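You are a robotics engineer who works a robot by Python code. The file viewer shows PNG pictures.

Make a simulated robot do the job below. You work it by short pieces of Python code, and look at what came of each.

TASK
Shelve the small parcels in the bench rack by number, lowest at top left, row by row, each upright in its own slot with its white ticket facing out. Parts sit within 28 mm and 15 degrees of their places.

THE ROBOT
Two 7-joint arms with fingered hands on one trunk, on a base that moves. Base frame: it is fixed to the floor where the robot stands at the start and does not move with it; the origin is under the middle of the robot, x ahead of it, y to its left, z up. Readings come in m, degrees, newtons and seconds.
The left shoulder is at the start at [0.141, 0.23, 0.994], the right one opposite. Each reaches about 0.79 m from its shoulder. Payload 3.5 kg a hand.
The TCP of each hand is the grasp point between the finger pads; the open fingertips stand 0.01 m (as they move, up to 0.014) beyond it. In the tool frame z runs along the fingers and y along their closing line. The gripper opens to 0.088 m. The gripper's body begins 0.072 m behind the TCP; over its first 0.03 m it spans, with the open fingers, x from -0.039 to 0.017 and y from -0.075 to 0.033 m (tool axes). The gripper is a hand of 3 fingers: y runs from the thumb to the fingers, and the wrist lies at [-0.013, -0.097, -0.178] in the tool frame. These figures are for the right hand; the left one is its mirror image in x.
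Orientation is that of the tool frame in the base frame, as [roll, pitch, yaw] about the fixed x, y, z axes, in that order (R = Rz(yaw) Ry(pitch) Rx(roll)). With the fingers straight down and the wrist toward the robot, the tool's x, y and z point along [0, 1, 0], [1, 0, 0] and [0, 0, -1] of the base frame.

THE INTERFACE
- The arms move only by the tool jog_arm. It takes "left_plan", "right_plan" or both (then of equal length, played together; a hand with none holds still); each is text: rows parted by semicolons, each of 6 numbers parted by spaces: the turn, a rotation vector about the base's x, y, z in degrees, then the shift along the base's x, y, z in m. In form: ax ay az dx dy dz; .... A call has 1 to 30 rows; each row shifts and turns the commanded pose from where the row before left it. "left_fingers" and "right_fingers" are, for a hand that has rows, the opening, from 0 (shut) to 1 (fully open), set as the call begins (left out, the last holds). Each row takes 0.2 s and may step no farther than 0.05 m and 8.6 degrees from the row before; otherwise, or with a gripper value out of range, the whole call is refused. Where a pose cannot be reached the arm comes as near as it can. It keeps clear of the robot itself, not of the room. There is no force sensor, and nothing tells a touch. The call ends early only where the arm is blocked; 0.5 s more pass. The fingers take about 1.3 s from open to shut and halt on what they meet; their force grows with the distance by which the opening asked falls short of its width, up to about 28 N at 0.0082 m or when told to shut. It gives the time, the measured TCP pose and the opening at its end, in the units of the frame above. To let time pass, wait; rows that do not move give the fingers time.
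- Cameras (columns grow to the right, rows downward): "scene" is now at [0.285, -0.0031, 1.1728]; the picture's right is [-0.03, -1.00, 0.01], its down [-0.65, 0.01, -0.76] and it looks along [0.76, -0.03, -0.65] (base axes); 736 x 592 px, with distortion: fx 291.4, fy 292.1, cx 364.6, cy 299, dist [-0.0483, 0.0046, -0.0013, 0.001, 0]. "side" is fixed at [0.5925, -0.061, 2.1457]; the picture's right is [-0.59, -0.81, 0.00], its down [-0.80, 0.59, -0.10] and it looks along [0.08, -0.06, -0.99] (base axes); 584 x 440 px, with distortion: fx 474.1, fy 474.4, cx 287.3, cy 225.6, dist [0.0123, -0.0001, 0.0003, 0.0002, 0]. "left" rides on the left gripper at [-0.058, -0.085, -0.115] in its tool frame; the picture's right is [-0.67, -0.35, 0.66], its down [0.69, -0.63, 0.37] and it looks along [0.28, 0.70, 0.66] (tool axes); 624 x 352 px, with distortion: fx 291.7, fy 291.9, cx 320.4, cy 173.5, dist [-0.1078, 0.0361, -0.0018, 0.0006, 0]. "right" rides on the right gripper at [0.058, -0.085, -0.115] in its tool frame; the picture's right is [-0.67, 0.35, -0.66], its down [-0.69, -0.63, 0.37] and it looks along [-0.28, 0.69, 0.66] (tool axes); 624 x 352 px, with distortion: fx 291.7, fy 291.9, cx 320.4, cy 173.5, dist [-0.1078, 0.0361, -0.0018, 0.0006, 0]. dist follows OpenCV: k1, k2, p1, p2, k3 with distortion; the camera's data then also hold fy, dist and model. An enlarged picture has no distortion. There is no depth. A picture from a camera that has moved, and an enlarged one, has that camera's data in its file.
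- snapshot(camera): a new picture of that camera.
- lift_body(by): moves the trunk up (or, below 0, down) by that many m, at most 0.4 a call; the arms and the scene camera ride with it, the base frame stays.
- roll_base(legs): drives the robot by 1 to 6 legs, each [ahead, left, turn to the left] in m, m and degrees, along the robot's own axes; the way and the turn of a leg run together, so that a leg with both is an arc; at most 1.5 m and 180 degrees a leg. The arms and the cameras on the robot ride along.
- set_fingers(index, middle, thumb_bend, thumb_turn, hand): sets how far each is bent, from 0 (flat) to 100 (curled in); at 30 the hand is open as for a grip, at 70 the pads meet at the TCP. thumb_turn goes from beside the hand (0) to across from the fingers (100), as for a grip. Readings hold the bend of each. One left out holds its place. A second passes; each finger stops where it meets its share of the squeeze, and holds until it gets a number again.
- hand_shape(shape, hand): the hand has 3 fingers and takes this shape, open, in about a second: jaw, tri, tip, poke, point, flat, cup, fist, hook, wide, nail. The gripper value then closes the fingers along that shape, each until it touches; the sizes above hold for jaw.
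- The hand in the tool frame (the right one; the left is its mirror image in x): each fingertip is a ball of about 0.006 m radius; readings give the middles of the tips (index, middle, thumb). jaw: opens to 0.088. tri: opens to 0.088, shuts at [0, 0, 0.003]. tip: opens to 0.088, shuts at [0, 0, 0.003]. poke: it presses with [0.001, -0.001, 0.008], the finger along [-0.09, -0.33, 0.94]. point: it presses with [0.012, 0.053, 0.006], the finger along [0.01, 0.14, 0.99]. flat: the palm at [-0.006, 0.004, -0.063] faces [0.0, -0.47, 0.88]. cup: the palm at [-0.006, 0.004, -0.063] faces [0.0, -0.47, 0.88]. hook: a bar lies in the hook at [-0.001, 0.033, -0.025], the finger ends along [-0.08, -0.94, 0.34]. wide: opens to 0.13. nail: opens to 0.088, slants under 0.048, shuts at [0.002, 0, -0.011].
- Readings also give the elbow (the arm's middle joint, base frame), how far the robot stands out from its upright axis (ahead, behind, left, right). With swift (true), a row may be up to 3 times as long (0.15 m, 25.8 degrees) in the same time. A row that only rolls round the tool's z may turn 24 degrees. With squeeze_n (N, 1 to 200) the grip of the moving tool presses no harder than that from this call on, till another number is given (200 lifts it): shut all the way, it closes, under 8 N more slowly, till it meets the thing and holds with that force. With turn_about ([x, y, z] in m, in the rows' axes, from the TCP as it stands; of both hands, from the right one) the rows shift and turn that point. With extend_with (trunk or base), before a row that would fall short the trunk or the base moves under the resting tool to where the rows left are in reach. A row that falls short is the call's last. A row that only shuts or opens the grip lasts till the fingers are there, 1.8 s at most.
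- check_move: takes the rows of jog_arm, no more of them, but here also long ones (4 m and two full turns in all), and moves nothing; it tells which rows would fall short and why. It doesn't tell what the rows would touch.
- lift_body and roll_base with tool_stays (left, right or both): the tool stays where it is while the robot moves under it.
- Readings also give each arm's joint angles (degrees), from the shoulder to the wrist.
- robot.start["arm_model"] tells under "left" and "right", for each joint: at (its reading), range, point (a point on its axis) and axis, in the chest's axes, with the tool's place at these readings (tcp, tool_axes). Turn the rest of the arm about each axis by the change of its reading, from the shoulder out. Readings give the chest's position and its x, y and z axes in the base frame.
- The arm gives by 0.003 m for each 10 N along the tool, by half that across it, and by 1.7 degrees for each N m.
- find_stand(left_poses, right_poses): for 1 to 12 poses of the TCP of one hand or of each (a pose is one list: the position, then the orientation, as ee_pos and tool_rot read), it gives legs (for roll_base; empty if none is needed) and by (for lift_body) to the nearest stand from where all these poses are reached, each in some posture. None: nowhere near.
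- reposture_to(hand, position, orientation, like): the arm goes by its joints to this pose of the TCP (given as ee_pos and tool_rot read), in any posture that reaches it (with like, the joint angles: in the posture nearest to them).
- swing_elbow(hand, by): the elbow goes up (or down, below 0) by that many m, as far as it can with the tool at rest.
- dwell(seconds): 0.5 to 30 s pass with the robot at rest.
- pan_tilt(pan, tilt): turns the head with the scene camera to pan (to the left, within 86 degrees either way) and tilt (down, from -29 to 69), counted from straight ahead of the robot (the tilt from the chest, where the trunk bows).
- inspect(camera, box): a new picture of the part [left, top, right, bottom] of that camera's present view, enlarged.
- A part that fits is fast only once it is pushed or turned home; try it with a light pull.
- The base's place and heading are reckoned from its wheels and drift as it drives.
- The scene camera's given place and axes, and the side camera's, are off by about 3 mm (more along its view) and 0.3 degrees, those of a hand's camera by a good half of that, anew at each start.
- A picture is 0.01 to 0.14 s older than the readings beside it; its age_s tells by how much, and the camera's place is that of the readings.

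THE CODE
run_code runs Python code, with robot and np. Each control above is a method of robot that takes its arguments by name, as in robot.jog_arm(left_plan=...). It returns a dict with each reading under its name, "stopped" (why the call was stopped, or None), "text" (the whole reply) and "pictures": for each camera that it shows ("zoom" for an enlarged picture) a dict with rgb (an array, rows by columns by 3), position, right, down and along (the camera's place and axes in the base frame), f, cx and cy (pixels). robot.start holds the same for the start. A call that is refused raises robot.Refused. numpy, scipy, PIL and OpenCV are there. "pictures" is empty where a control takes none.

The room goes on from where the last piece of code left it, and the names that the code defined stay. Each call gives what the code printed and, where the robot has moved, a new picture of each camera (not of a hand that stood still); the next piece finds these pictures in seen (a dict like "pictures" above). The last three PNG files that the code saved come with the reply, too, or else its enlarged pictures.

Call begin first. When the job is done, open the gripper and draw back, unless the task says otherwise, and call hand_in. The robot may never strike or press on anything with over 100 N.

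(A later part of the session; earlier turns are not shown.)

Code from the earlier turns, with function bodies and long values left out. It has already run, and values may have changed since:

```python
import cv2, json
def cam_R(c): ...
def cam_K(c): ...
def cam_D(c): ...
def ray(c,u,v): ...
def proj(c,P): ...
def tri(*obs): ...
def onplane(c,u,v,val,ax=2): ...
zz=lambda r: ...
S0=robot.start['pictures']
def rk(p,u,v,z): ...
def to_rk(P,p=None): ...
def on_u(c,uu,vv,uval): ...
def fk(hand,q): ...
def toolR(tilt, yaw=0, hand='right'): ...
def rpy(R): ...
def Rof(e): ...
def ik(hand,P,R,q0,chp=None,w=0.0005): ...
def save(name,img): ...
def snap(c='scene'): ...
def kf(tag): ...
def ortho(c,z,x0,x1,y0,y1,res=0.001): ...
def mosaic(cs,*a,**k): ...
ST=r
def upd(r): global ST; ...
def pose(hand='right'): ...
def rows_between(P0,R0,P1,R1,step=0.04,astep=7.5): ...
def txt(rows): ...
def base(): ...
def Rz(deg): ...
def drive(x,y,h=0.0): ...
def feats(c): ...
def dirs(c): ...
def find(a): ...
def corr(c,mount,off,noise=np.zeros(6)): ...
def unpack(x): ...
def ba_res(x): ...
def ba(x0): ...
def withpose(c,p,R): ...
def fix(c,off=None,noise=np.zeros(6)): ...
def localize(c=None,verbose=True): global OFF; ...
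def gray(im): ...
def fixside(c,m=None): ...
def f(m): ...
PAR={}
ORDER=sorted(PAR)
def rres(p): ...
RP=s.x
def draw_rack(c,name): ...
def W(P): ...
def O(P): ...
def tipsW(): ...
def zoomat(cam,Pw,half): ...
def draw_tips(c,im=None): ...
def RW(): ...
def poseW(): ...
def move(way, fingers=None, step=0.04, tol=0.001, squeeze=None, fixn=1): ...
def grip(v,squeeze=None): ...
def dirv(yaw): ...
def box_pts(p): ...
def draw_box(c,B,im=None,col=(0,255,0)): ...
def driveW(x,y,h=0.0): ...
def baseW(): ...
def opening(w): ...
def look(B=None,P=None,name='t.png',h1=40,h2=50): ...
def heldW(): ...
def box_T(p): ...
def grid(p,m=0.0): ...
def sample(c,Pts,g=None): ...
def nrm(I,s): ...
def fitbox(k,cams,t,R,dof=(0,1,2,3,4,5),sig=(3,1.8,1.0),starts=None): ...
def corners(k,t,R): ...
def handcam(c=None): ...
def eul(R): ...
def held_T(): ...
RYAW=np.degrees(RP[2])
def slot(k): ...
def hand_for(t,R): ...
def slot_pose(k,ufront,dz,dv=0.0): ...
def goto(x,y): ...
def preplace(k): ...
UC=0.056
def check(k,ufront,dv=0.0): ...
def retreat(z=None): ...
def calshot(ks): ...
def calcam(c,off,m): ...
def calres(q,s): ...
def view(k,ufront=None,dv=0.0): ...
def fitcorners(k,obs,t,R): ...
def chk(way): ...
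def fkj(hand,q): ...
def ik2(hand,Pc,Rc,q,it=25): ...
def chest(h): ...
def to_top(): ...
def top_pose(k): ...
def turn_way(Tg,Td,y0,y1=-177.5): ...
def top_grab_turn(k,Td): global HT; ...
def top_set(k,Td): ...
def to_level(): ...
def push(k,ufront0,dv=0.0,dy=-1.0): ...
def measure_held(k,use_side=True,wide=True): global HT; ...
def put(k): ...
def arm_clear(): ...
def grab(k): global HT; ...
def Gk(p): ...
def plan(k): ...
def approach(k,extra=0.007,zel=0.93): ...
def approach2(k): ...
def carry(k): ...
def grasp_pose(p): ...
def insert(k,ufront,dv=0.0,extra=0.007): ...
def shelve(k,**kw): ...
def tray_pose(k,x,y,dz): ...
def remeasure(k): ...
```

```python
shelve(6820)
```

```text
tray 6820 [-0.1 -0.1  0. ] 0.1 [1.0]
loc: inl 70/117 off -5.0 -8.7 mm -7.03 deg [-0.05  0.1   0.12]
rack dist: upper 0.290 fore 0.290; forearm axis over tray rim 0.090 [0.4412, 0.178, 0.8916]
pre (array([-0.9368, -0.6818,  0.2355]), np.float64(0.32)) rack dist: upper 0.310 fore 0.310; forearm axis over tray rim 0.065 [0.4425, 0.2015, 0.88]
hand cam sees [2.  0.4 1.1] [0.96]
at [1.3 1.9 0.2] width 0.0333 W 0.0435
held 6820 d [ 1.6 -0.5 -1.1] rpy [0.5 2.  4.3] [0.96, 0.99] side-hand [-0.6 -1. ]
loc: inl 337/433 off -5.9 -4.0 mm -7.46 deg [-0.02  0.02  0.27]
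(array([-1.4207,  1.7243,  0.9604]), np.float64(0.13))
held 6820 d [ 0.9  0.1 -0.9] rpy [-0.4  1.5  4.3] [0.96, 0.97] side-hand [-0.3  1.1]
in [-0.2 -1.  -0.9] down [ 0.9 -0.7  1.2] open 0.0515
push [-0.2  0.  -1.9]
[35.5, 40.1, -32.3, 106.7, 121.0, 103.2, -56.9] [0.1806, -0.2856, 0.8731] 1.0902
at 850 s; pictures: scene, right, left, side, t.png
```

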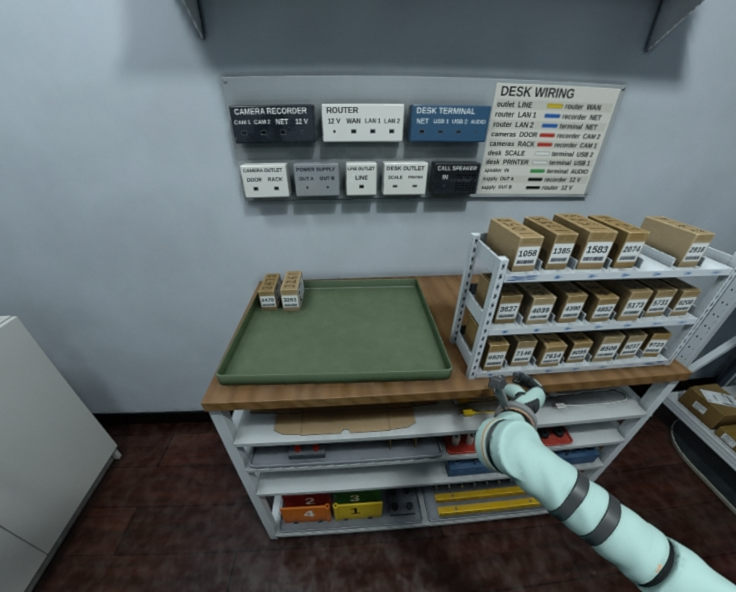

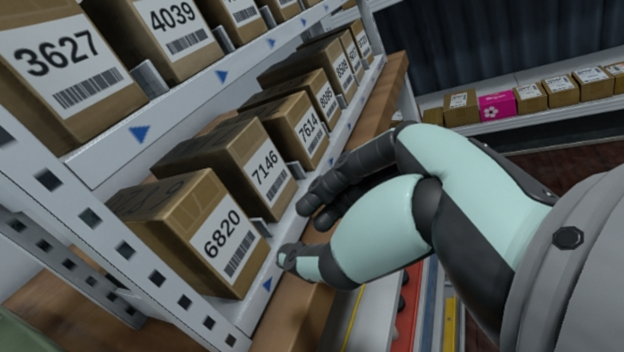

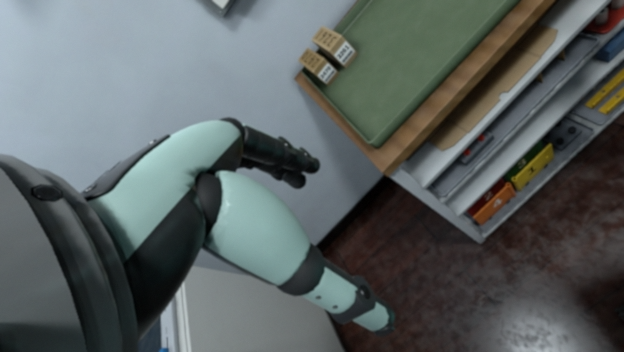

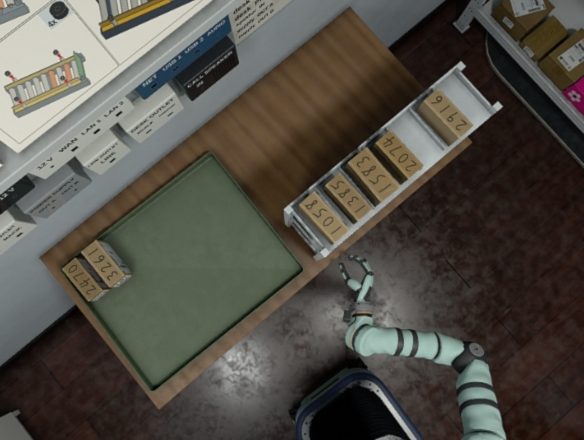

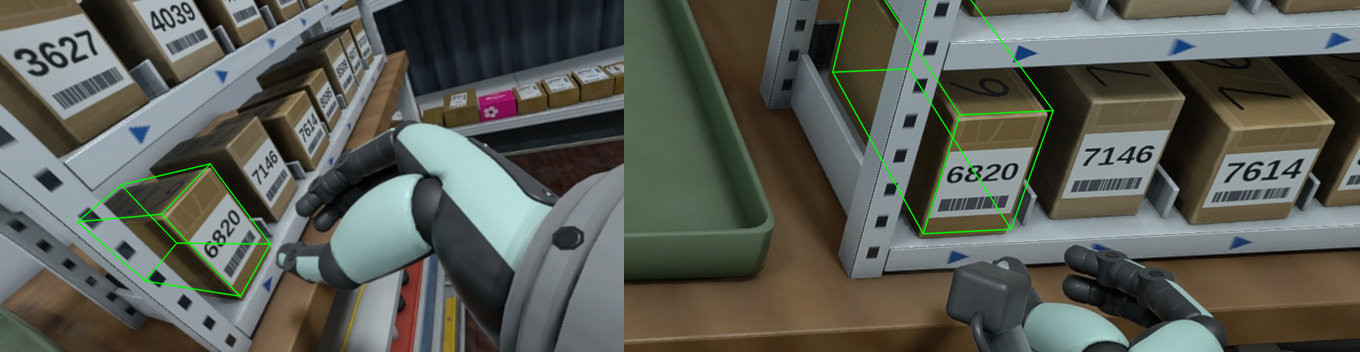

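```python
shelve(3261)
```

```text
tray 3261 [-0.1  0.   0. ] -0.0 [1.0]
loc: inl 77/122 off -8.1 -7.5 mm -7.52 deg [-0.02  0.02  0.89]
rack dist: upper 0.342 fore 0.342; forearm axis over tray rim 0.073 [0.4495, 0.2431, 0.8792]
pre (array([ 0.5644, -0.4945,  0.7355]), np.float64(0.41)) rack dist: upper 0.355 fore 0.355; forearm axis over tray rim 0.058 [0.4515, 0.2582, 0.878]
hand cam sees [-2.2  0.1  1.5] [0.96]
at [ 0.4 -0.2  0.1] width 0.038 W 0.0498
held 3261 d [ 1.2 -2.2 -0.1] rpy [-0.2  3.5  4.4] [0.96, 1.0] side-hand [-1.  -0.6]
loc: inl 291/407 off -10.5 -3.6 mm -7.81 deg [ 0.01 -0.01 -0.11]
(array([-0.9587, -0.1236,  0.4882]), np.float64(0.35))
held 3261 d [ 2.3  1.  -5.6] rpy [0.  3.1 4.1] [0.96, 0.97] side-hand [ 0.8 -2. ]
in [-0.6 -1.4 -0.6] down [-0.1 -0.   0.6] open 0.0577
push [ 1.8 -0.   0.4]
[60.5, 18.3, -0.4, 109.4, 109.3, 120.0, -115.6] [0.3338, -0.5787, 0.9173] 1.0898
at 886 s; pictures: scene, right, left, side, t.png
```

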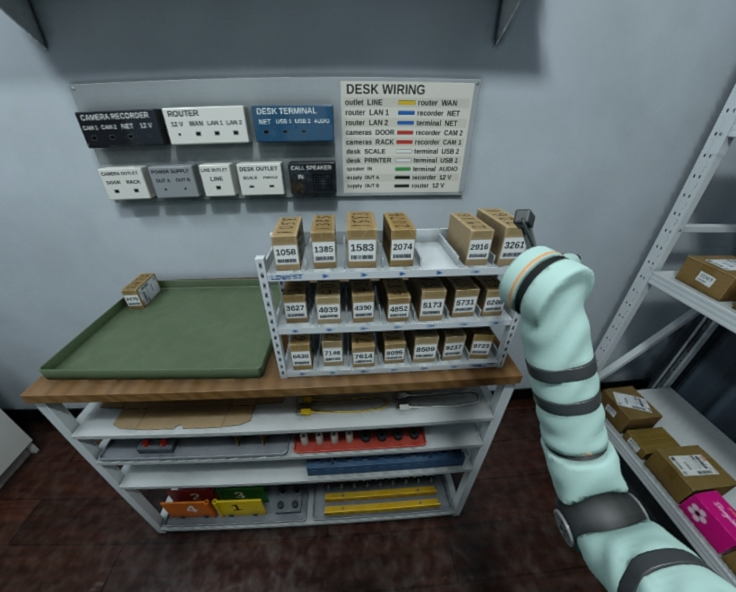

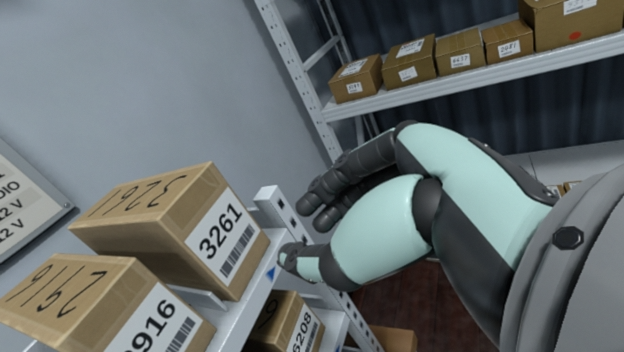

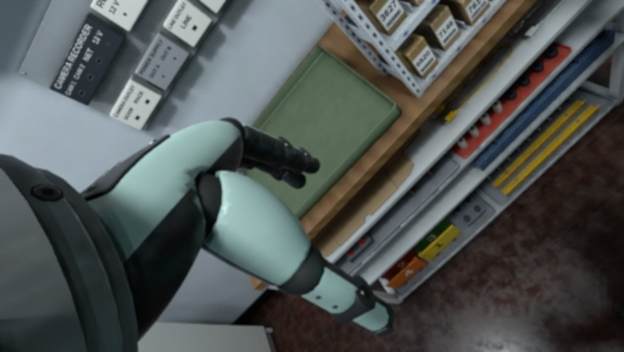

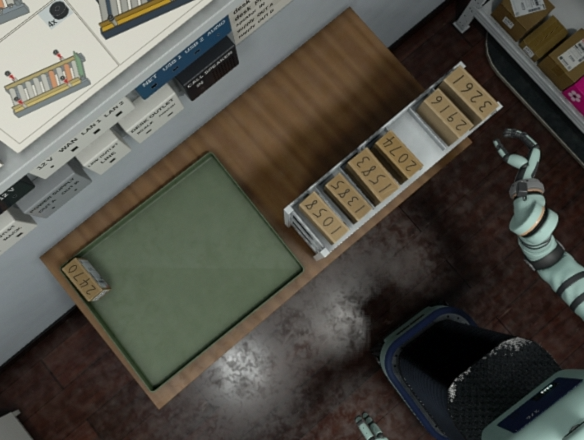

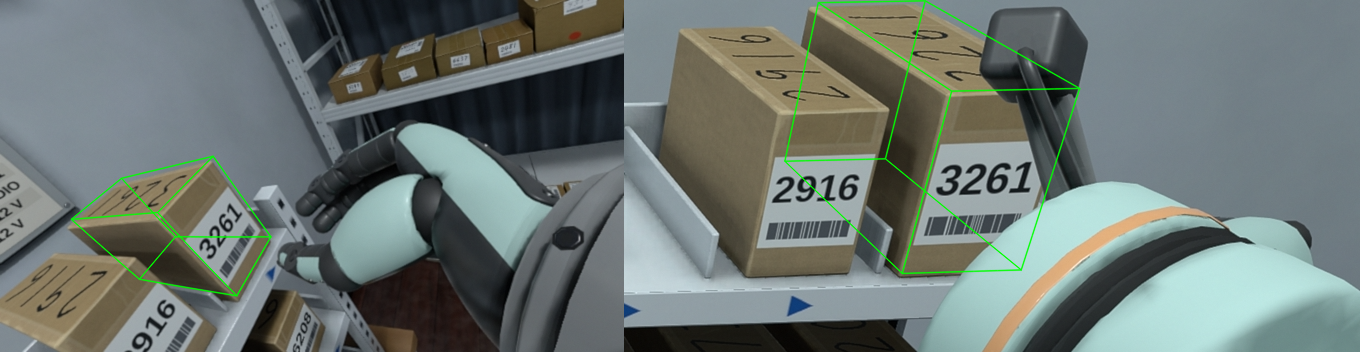

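```python
shelve(2470,zel=0.965)
```

```text
tray 2470 [-0.1  0.   0. ] -0.0 [1.0]
loc: inl 67/111 off -9.7 -14.9 mm -7.89 deg [-0.04  0.09 -0.05]
rack dist: upper 0.339 fore 0.339; forearm axis over tray rim 0.163 [0.5485, 0.281, 1.0523]
pre (array([-0.1402,  2.5628,  1.3355]), np.float64(0.18)) rack dist: upper 0.350 fore 0.350; forearm axis over tray rim 0.122 [0.538, 0.2908, 1.0012]
hand cam sees [1.7 0.5 1.2] [0.97]
at [1.  0.4 1. ] width 0.0357 W 0.0445
held 2470 d [ 1.7 -0.1  1. ] rpy [0.1 4.2 4. ] [0.98, 1.0] side-hand [-1.1 -1.9]
loc: inl 319/412 off -11.2 -7.7 mm -8.17 deg [-0.01 -0.    0.07]
(array([-0.6135,  1.7764,  1.0014]), np.float64(0.14))
held 2470 d [ 2.8  0.8 -3.1] rpy [0.2 4.1 3.8] [0.97, 0.99] side-hand [ 2.  -0.1]
(array([ 0.6858,  0.3568, -0.7274]), np.float64(0.37))
held 2470 d [-0.   0.3 -0.1] rpy [-0.1  0.4  3.8] [0.97, 0.99] side-hand [ 1.4 -1.4]
in [ 0.   0.2 -0.5] down [-0.8  1.   1.3] open 0.0533
push [-0.3  0.  -1. ]
[60.1, 17.8, 0.2, 110.2, 109.2, 119.9, -116.1] [0.3115, -0.4328, 0.9161] 1.09
at 928 s; pictures: scene, right, left, side, t.png
```

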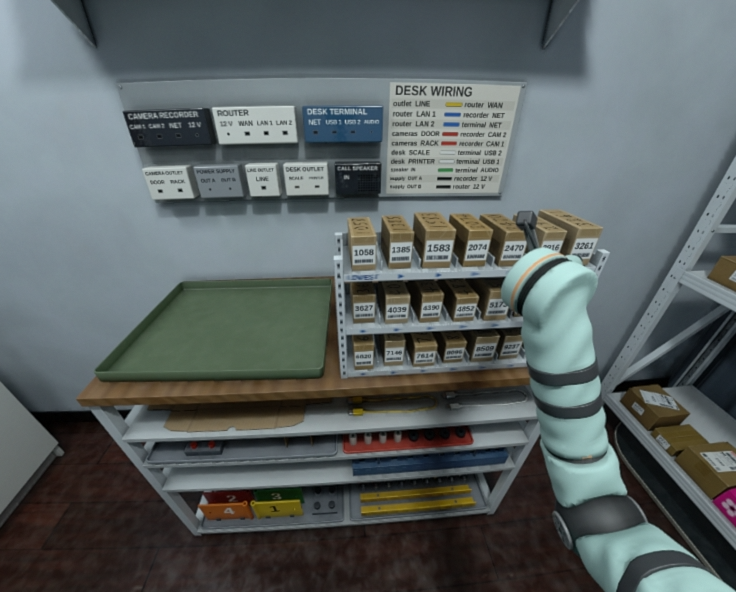

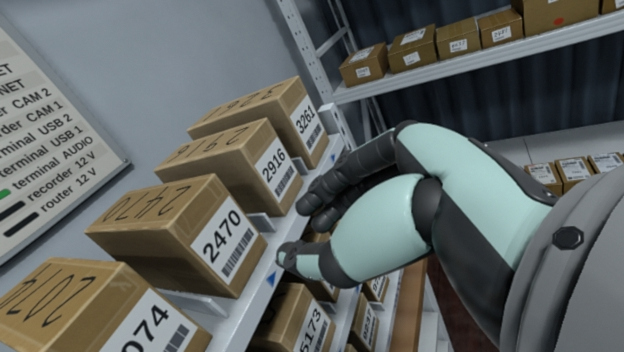

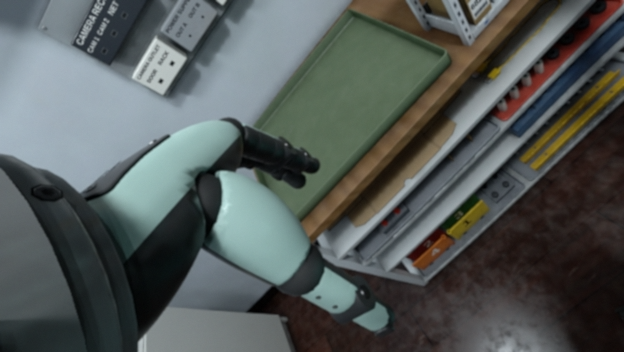

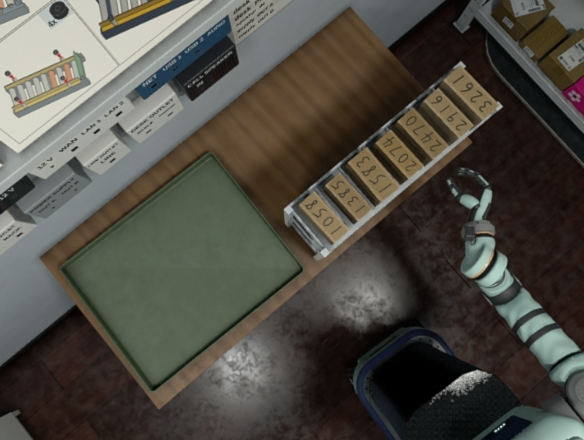

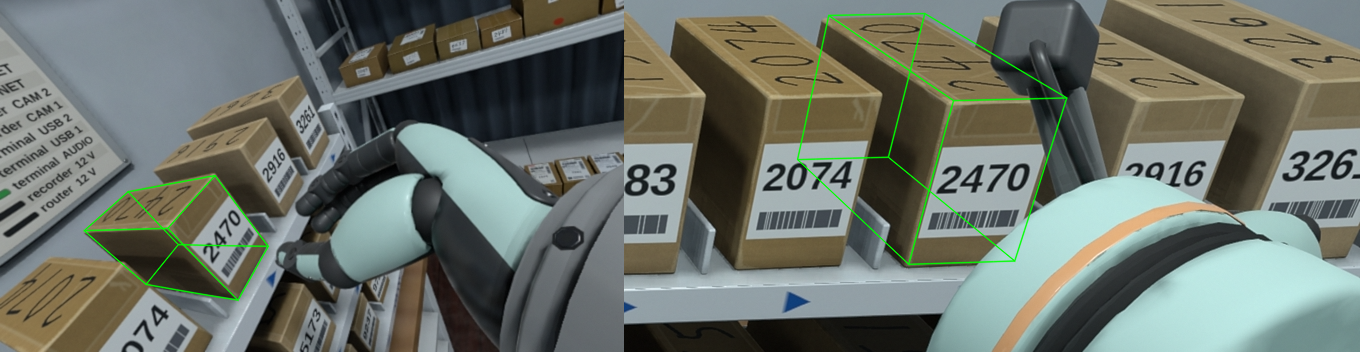

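```python
P,R=poseW();b=baseW()
move([(P-dirv(RYAW)*0.08,R),(np.array([b[0]+0.52,b[1]-0.38,0.90]),toolR(25,0))],fixn=0);grip(1.0)
goto(-0.12,-0.38);upd(robot.dwell(seconds=2));localize()
c=zoomat('scene',rk(RP,0,3.5*RP[3],0.985),175);save('final.png',c['rgb'])
im=c['rgb'].copy()
for kk in ORDER:
    B=corners(kk,*slot_pose(kk,UC-PAR[kk]['L']/2,0,0));cv2.polylines(im,[(proj(c,B[[2,3,7,6]])*16).astype(np.int32)],True,(0,255,0),1,cv2.LINE_AA,4)
save('final_overlay.png',im)
for kk in ORDER[:7]:
    t,R=slot_pose(kk,UC-PAR[kk]['L']/2,0,0);tt,RR,sc=fitbox(kk,[zoomat('side',t,45)],t,R,dof=(0,1,5),starts=[(a,b_,0) for a in (-4,0,4) for b_ in (-4,0,4)]);print(kk,((tt-t)*1e3).round(1),round(eul(RR)[2]-RYAW,1),sc)
sn=snap('side');save('diff.png',(0.5*sn['rgb']+0.5*S0['side']['rgb']).astype(np.uint8))
print(ST['right_width'],ST['left_width'],poseW()[0])
```

```text
loc: inl 282/401 off -9.7 -4.2 mm -8.26 deg [-0.02  0.    0.13]
loc: inl 293/401 off -9.6 -4.3 mm -8.27 deg [-0.  0.  0.]
1058 [ 0.4 -0.4  0. ] 2.3 [1.0]
1385 [0.1 2.4 0. ] 1.6 [0.99]
1583 [1.2 2.3 0. ] -1.2 [0.99]
2074 [-0.8  1.   0. ] 1.0 [0.99]
2470 [0.6 1.6 0. ] 0.4 [1.0]
2916 [-0.  -1.1  0. ] 1.2 [0.99]
3261 [-0.1  4.7  0. ] 1.9 [0.99]
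0.0813 0.0879 [ 0.4021 -0.7577  0.8988]
at 956 s; pictures: scene, right, left, side, final.png, final_overlay.png, diff.png
```

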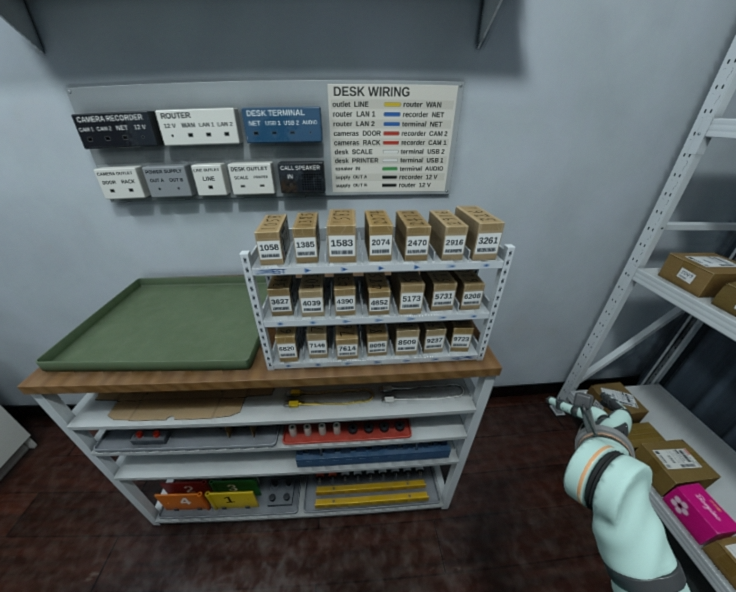

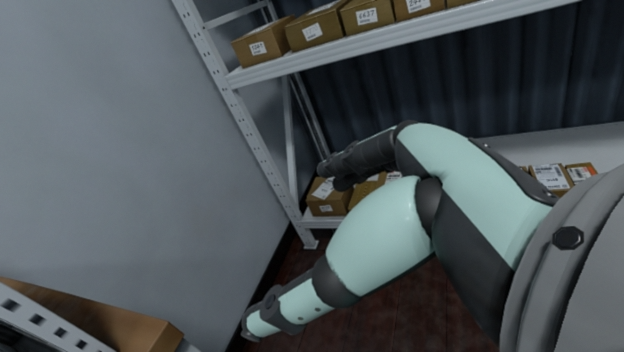

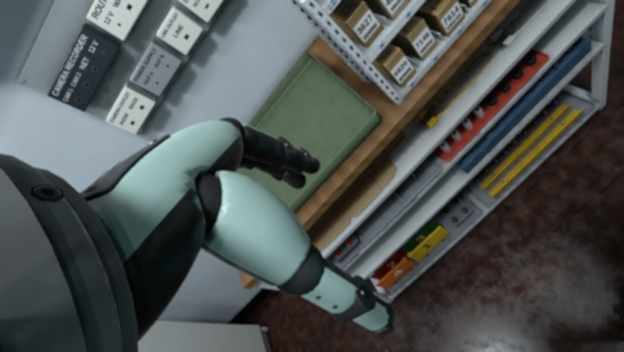

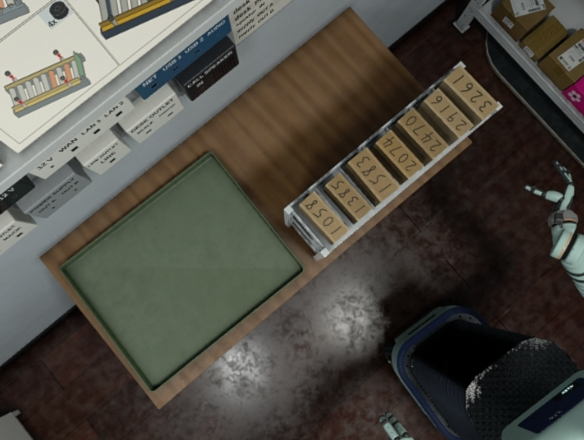

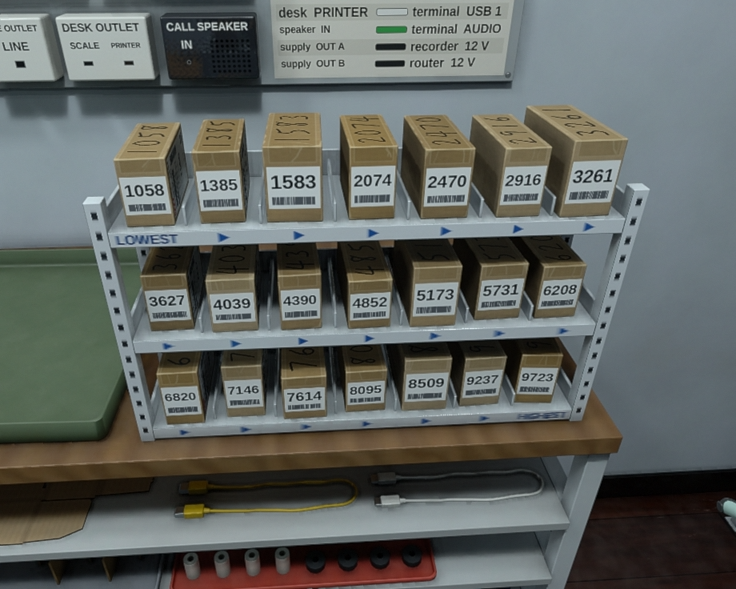

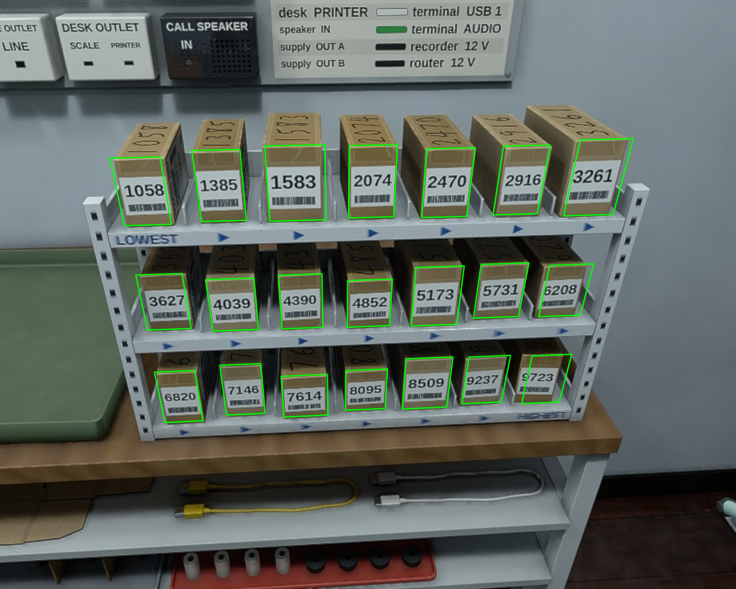

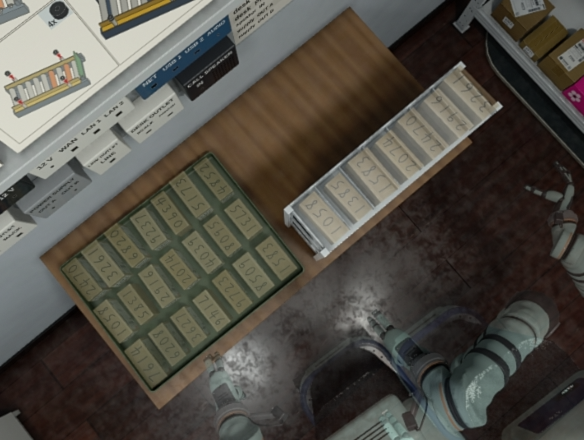

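Request:
hand_in()

```text
Handed in.
```

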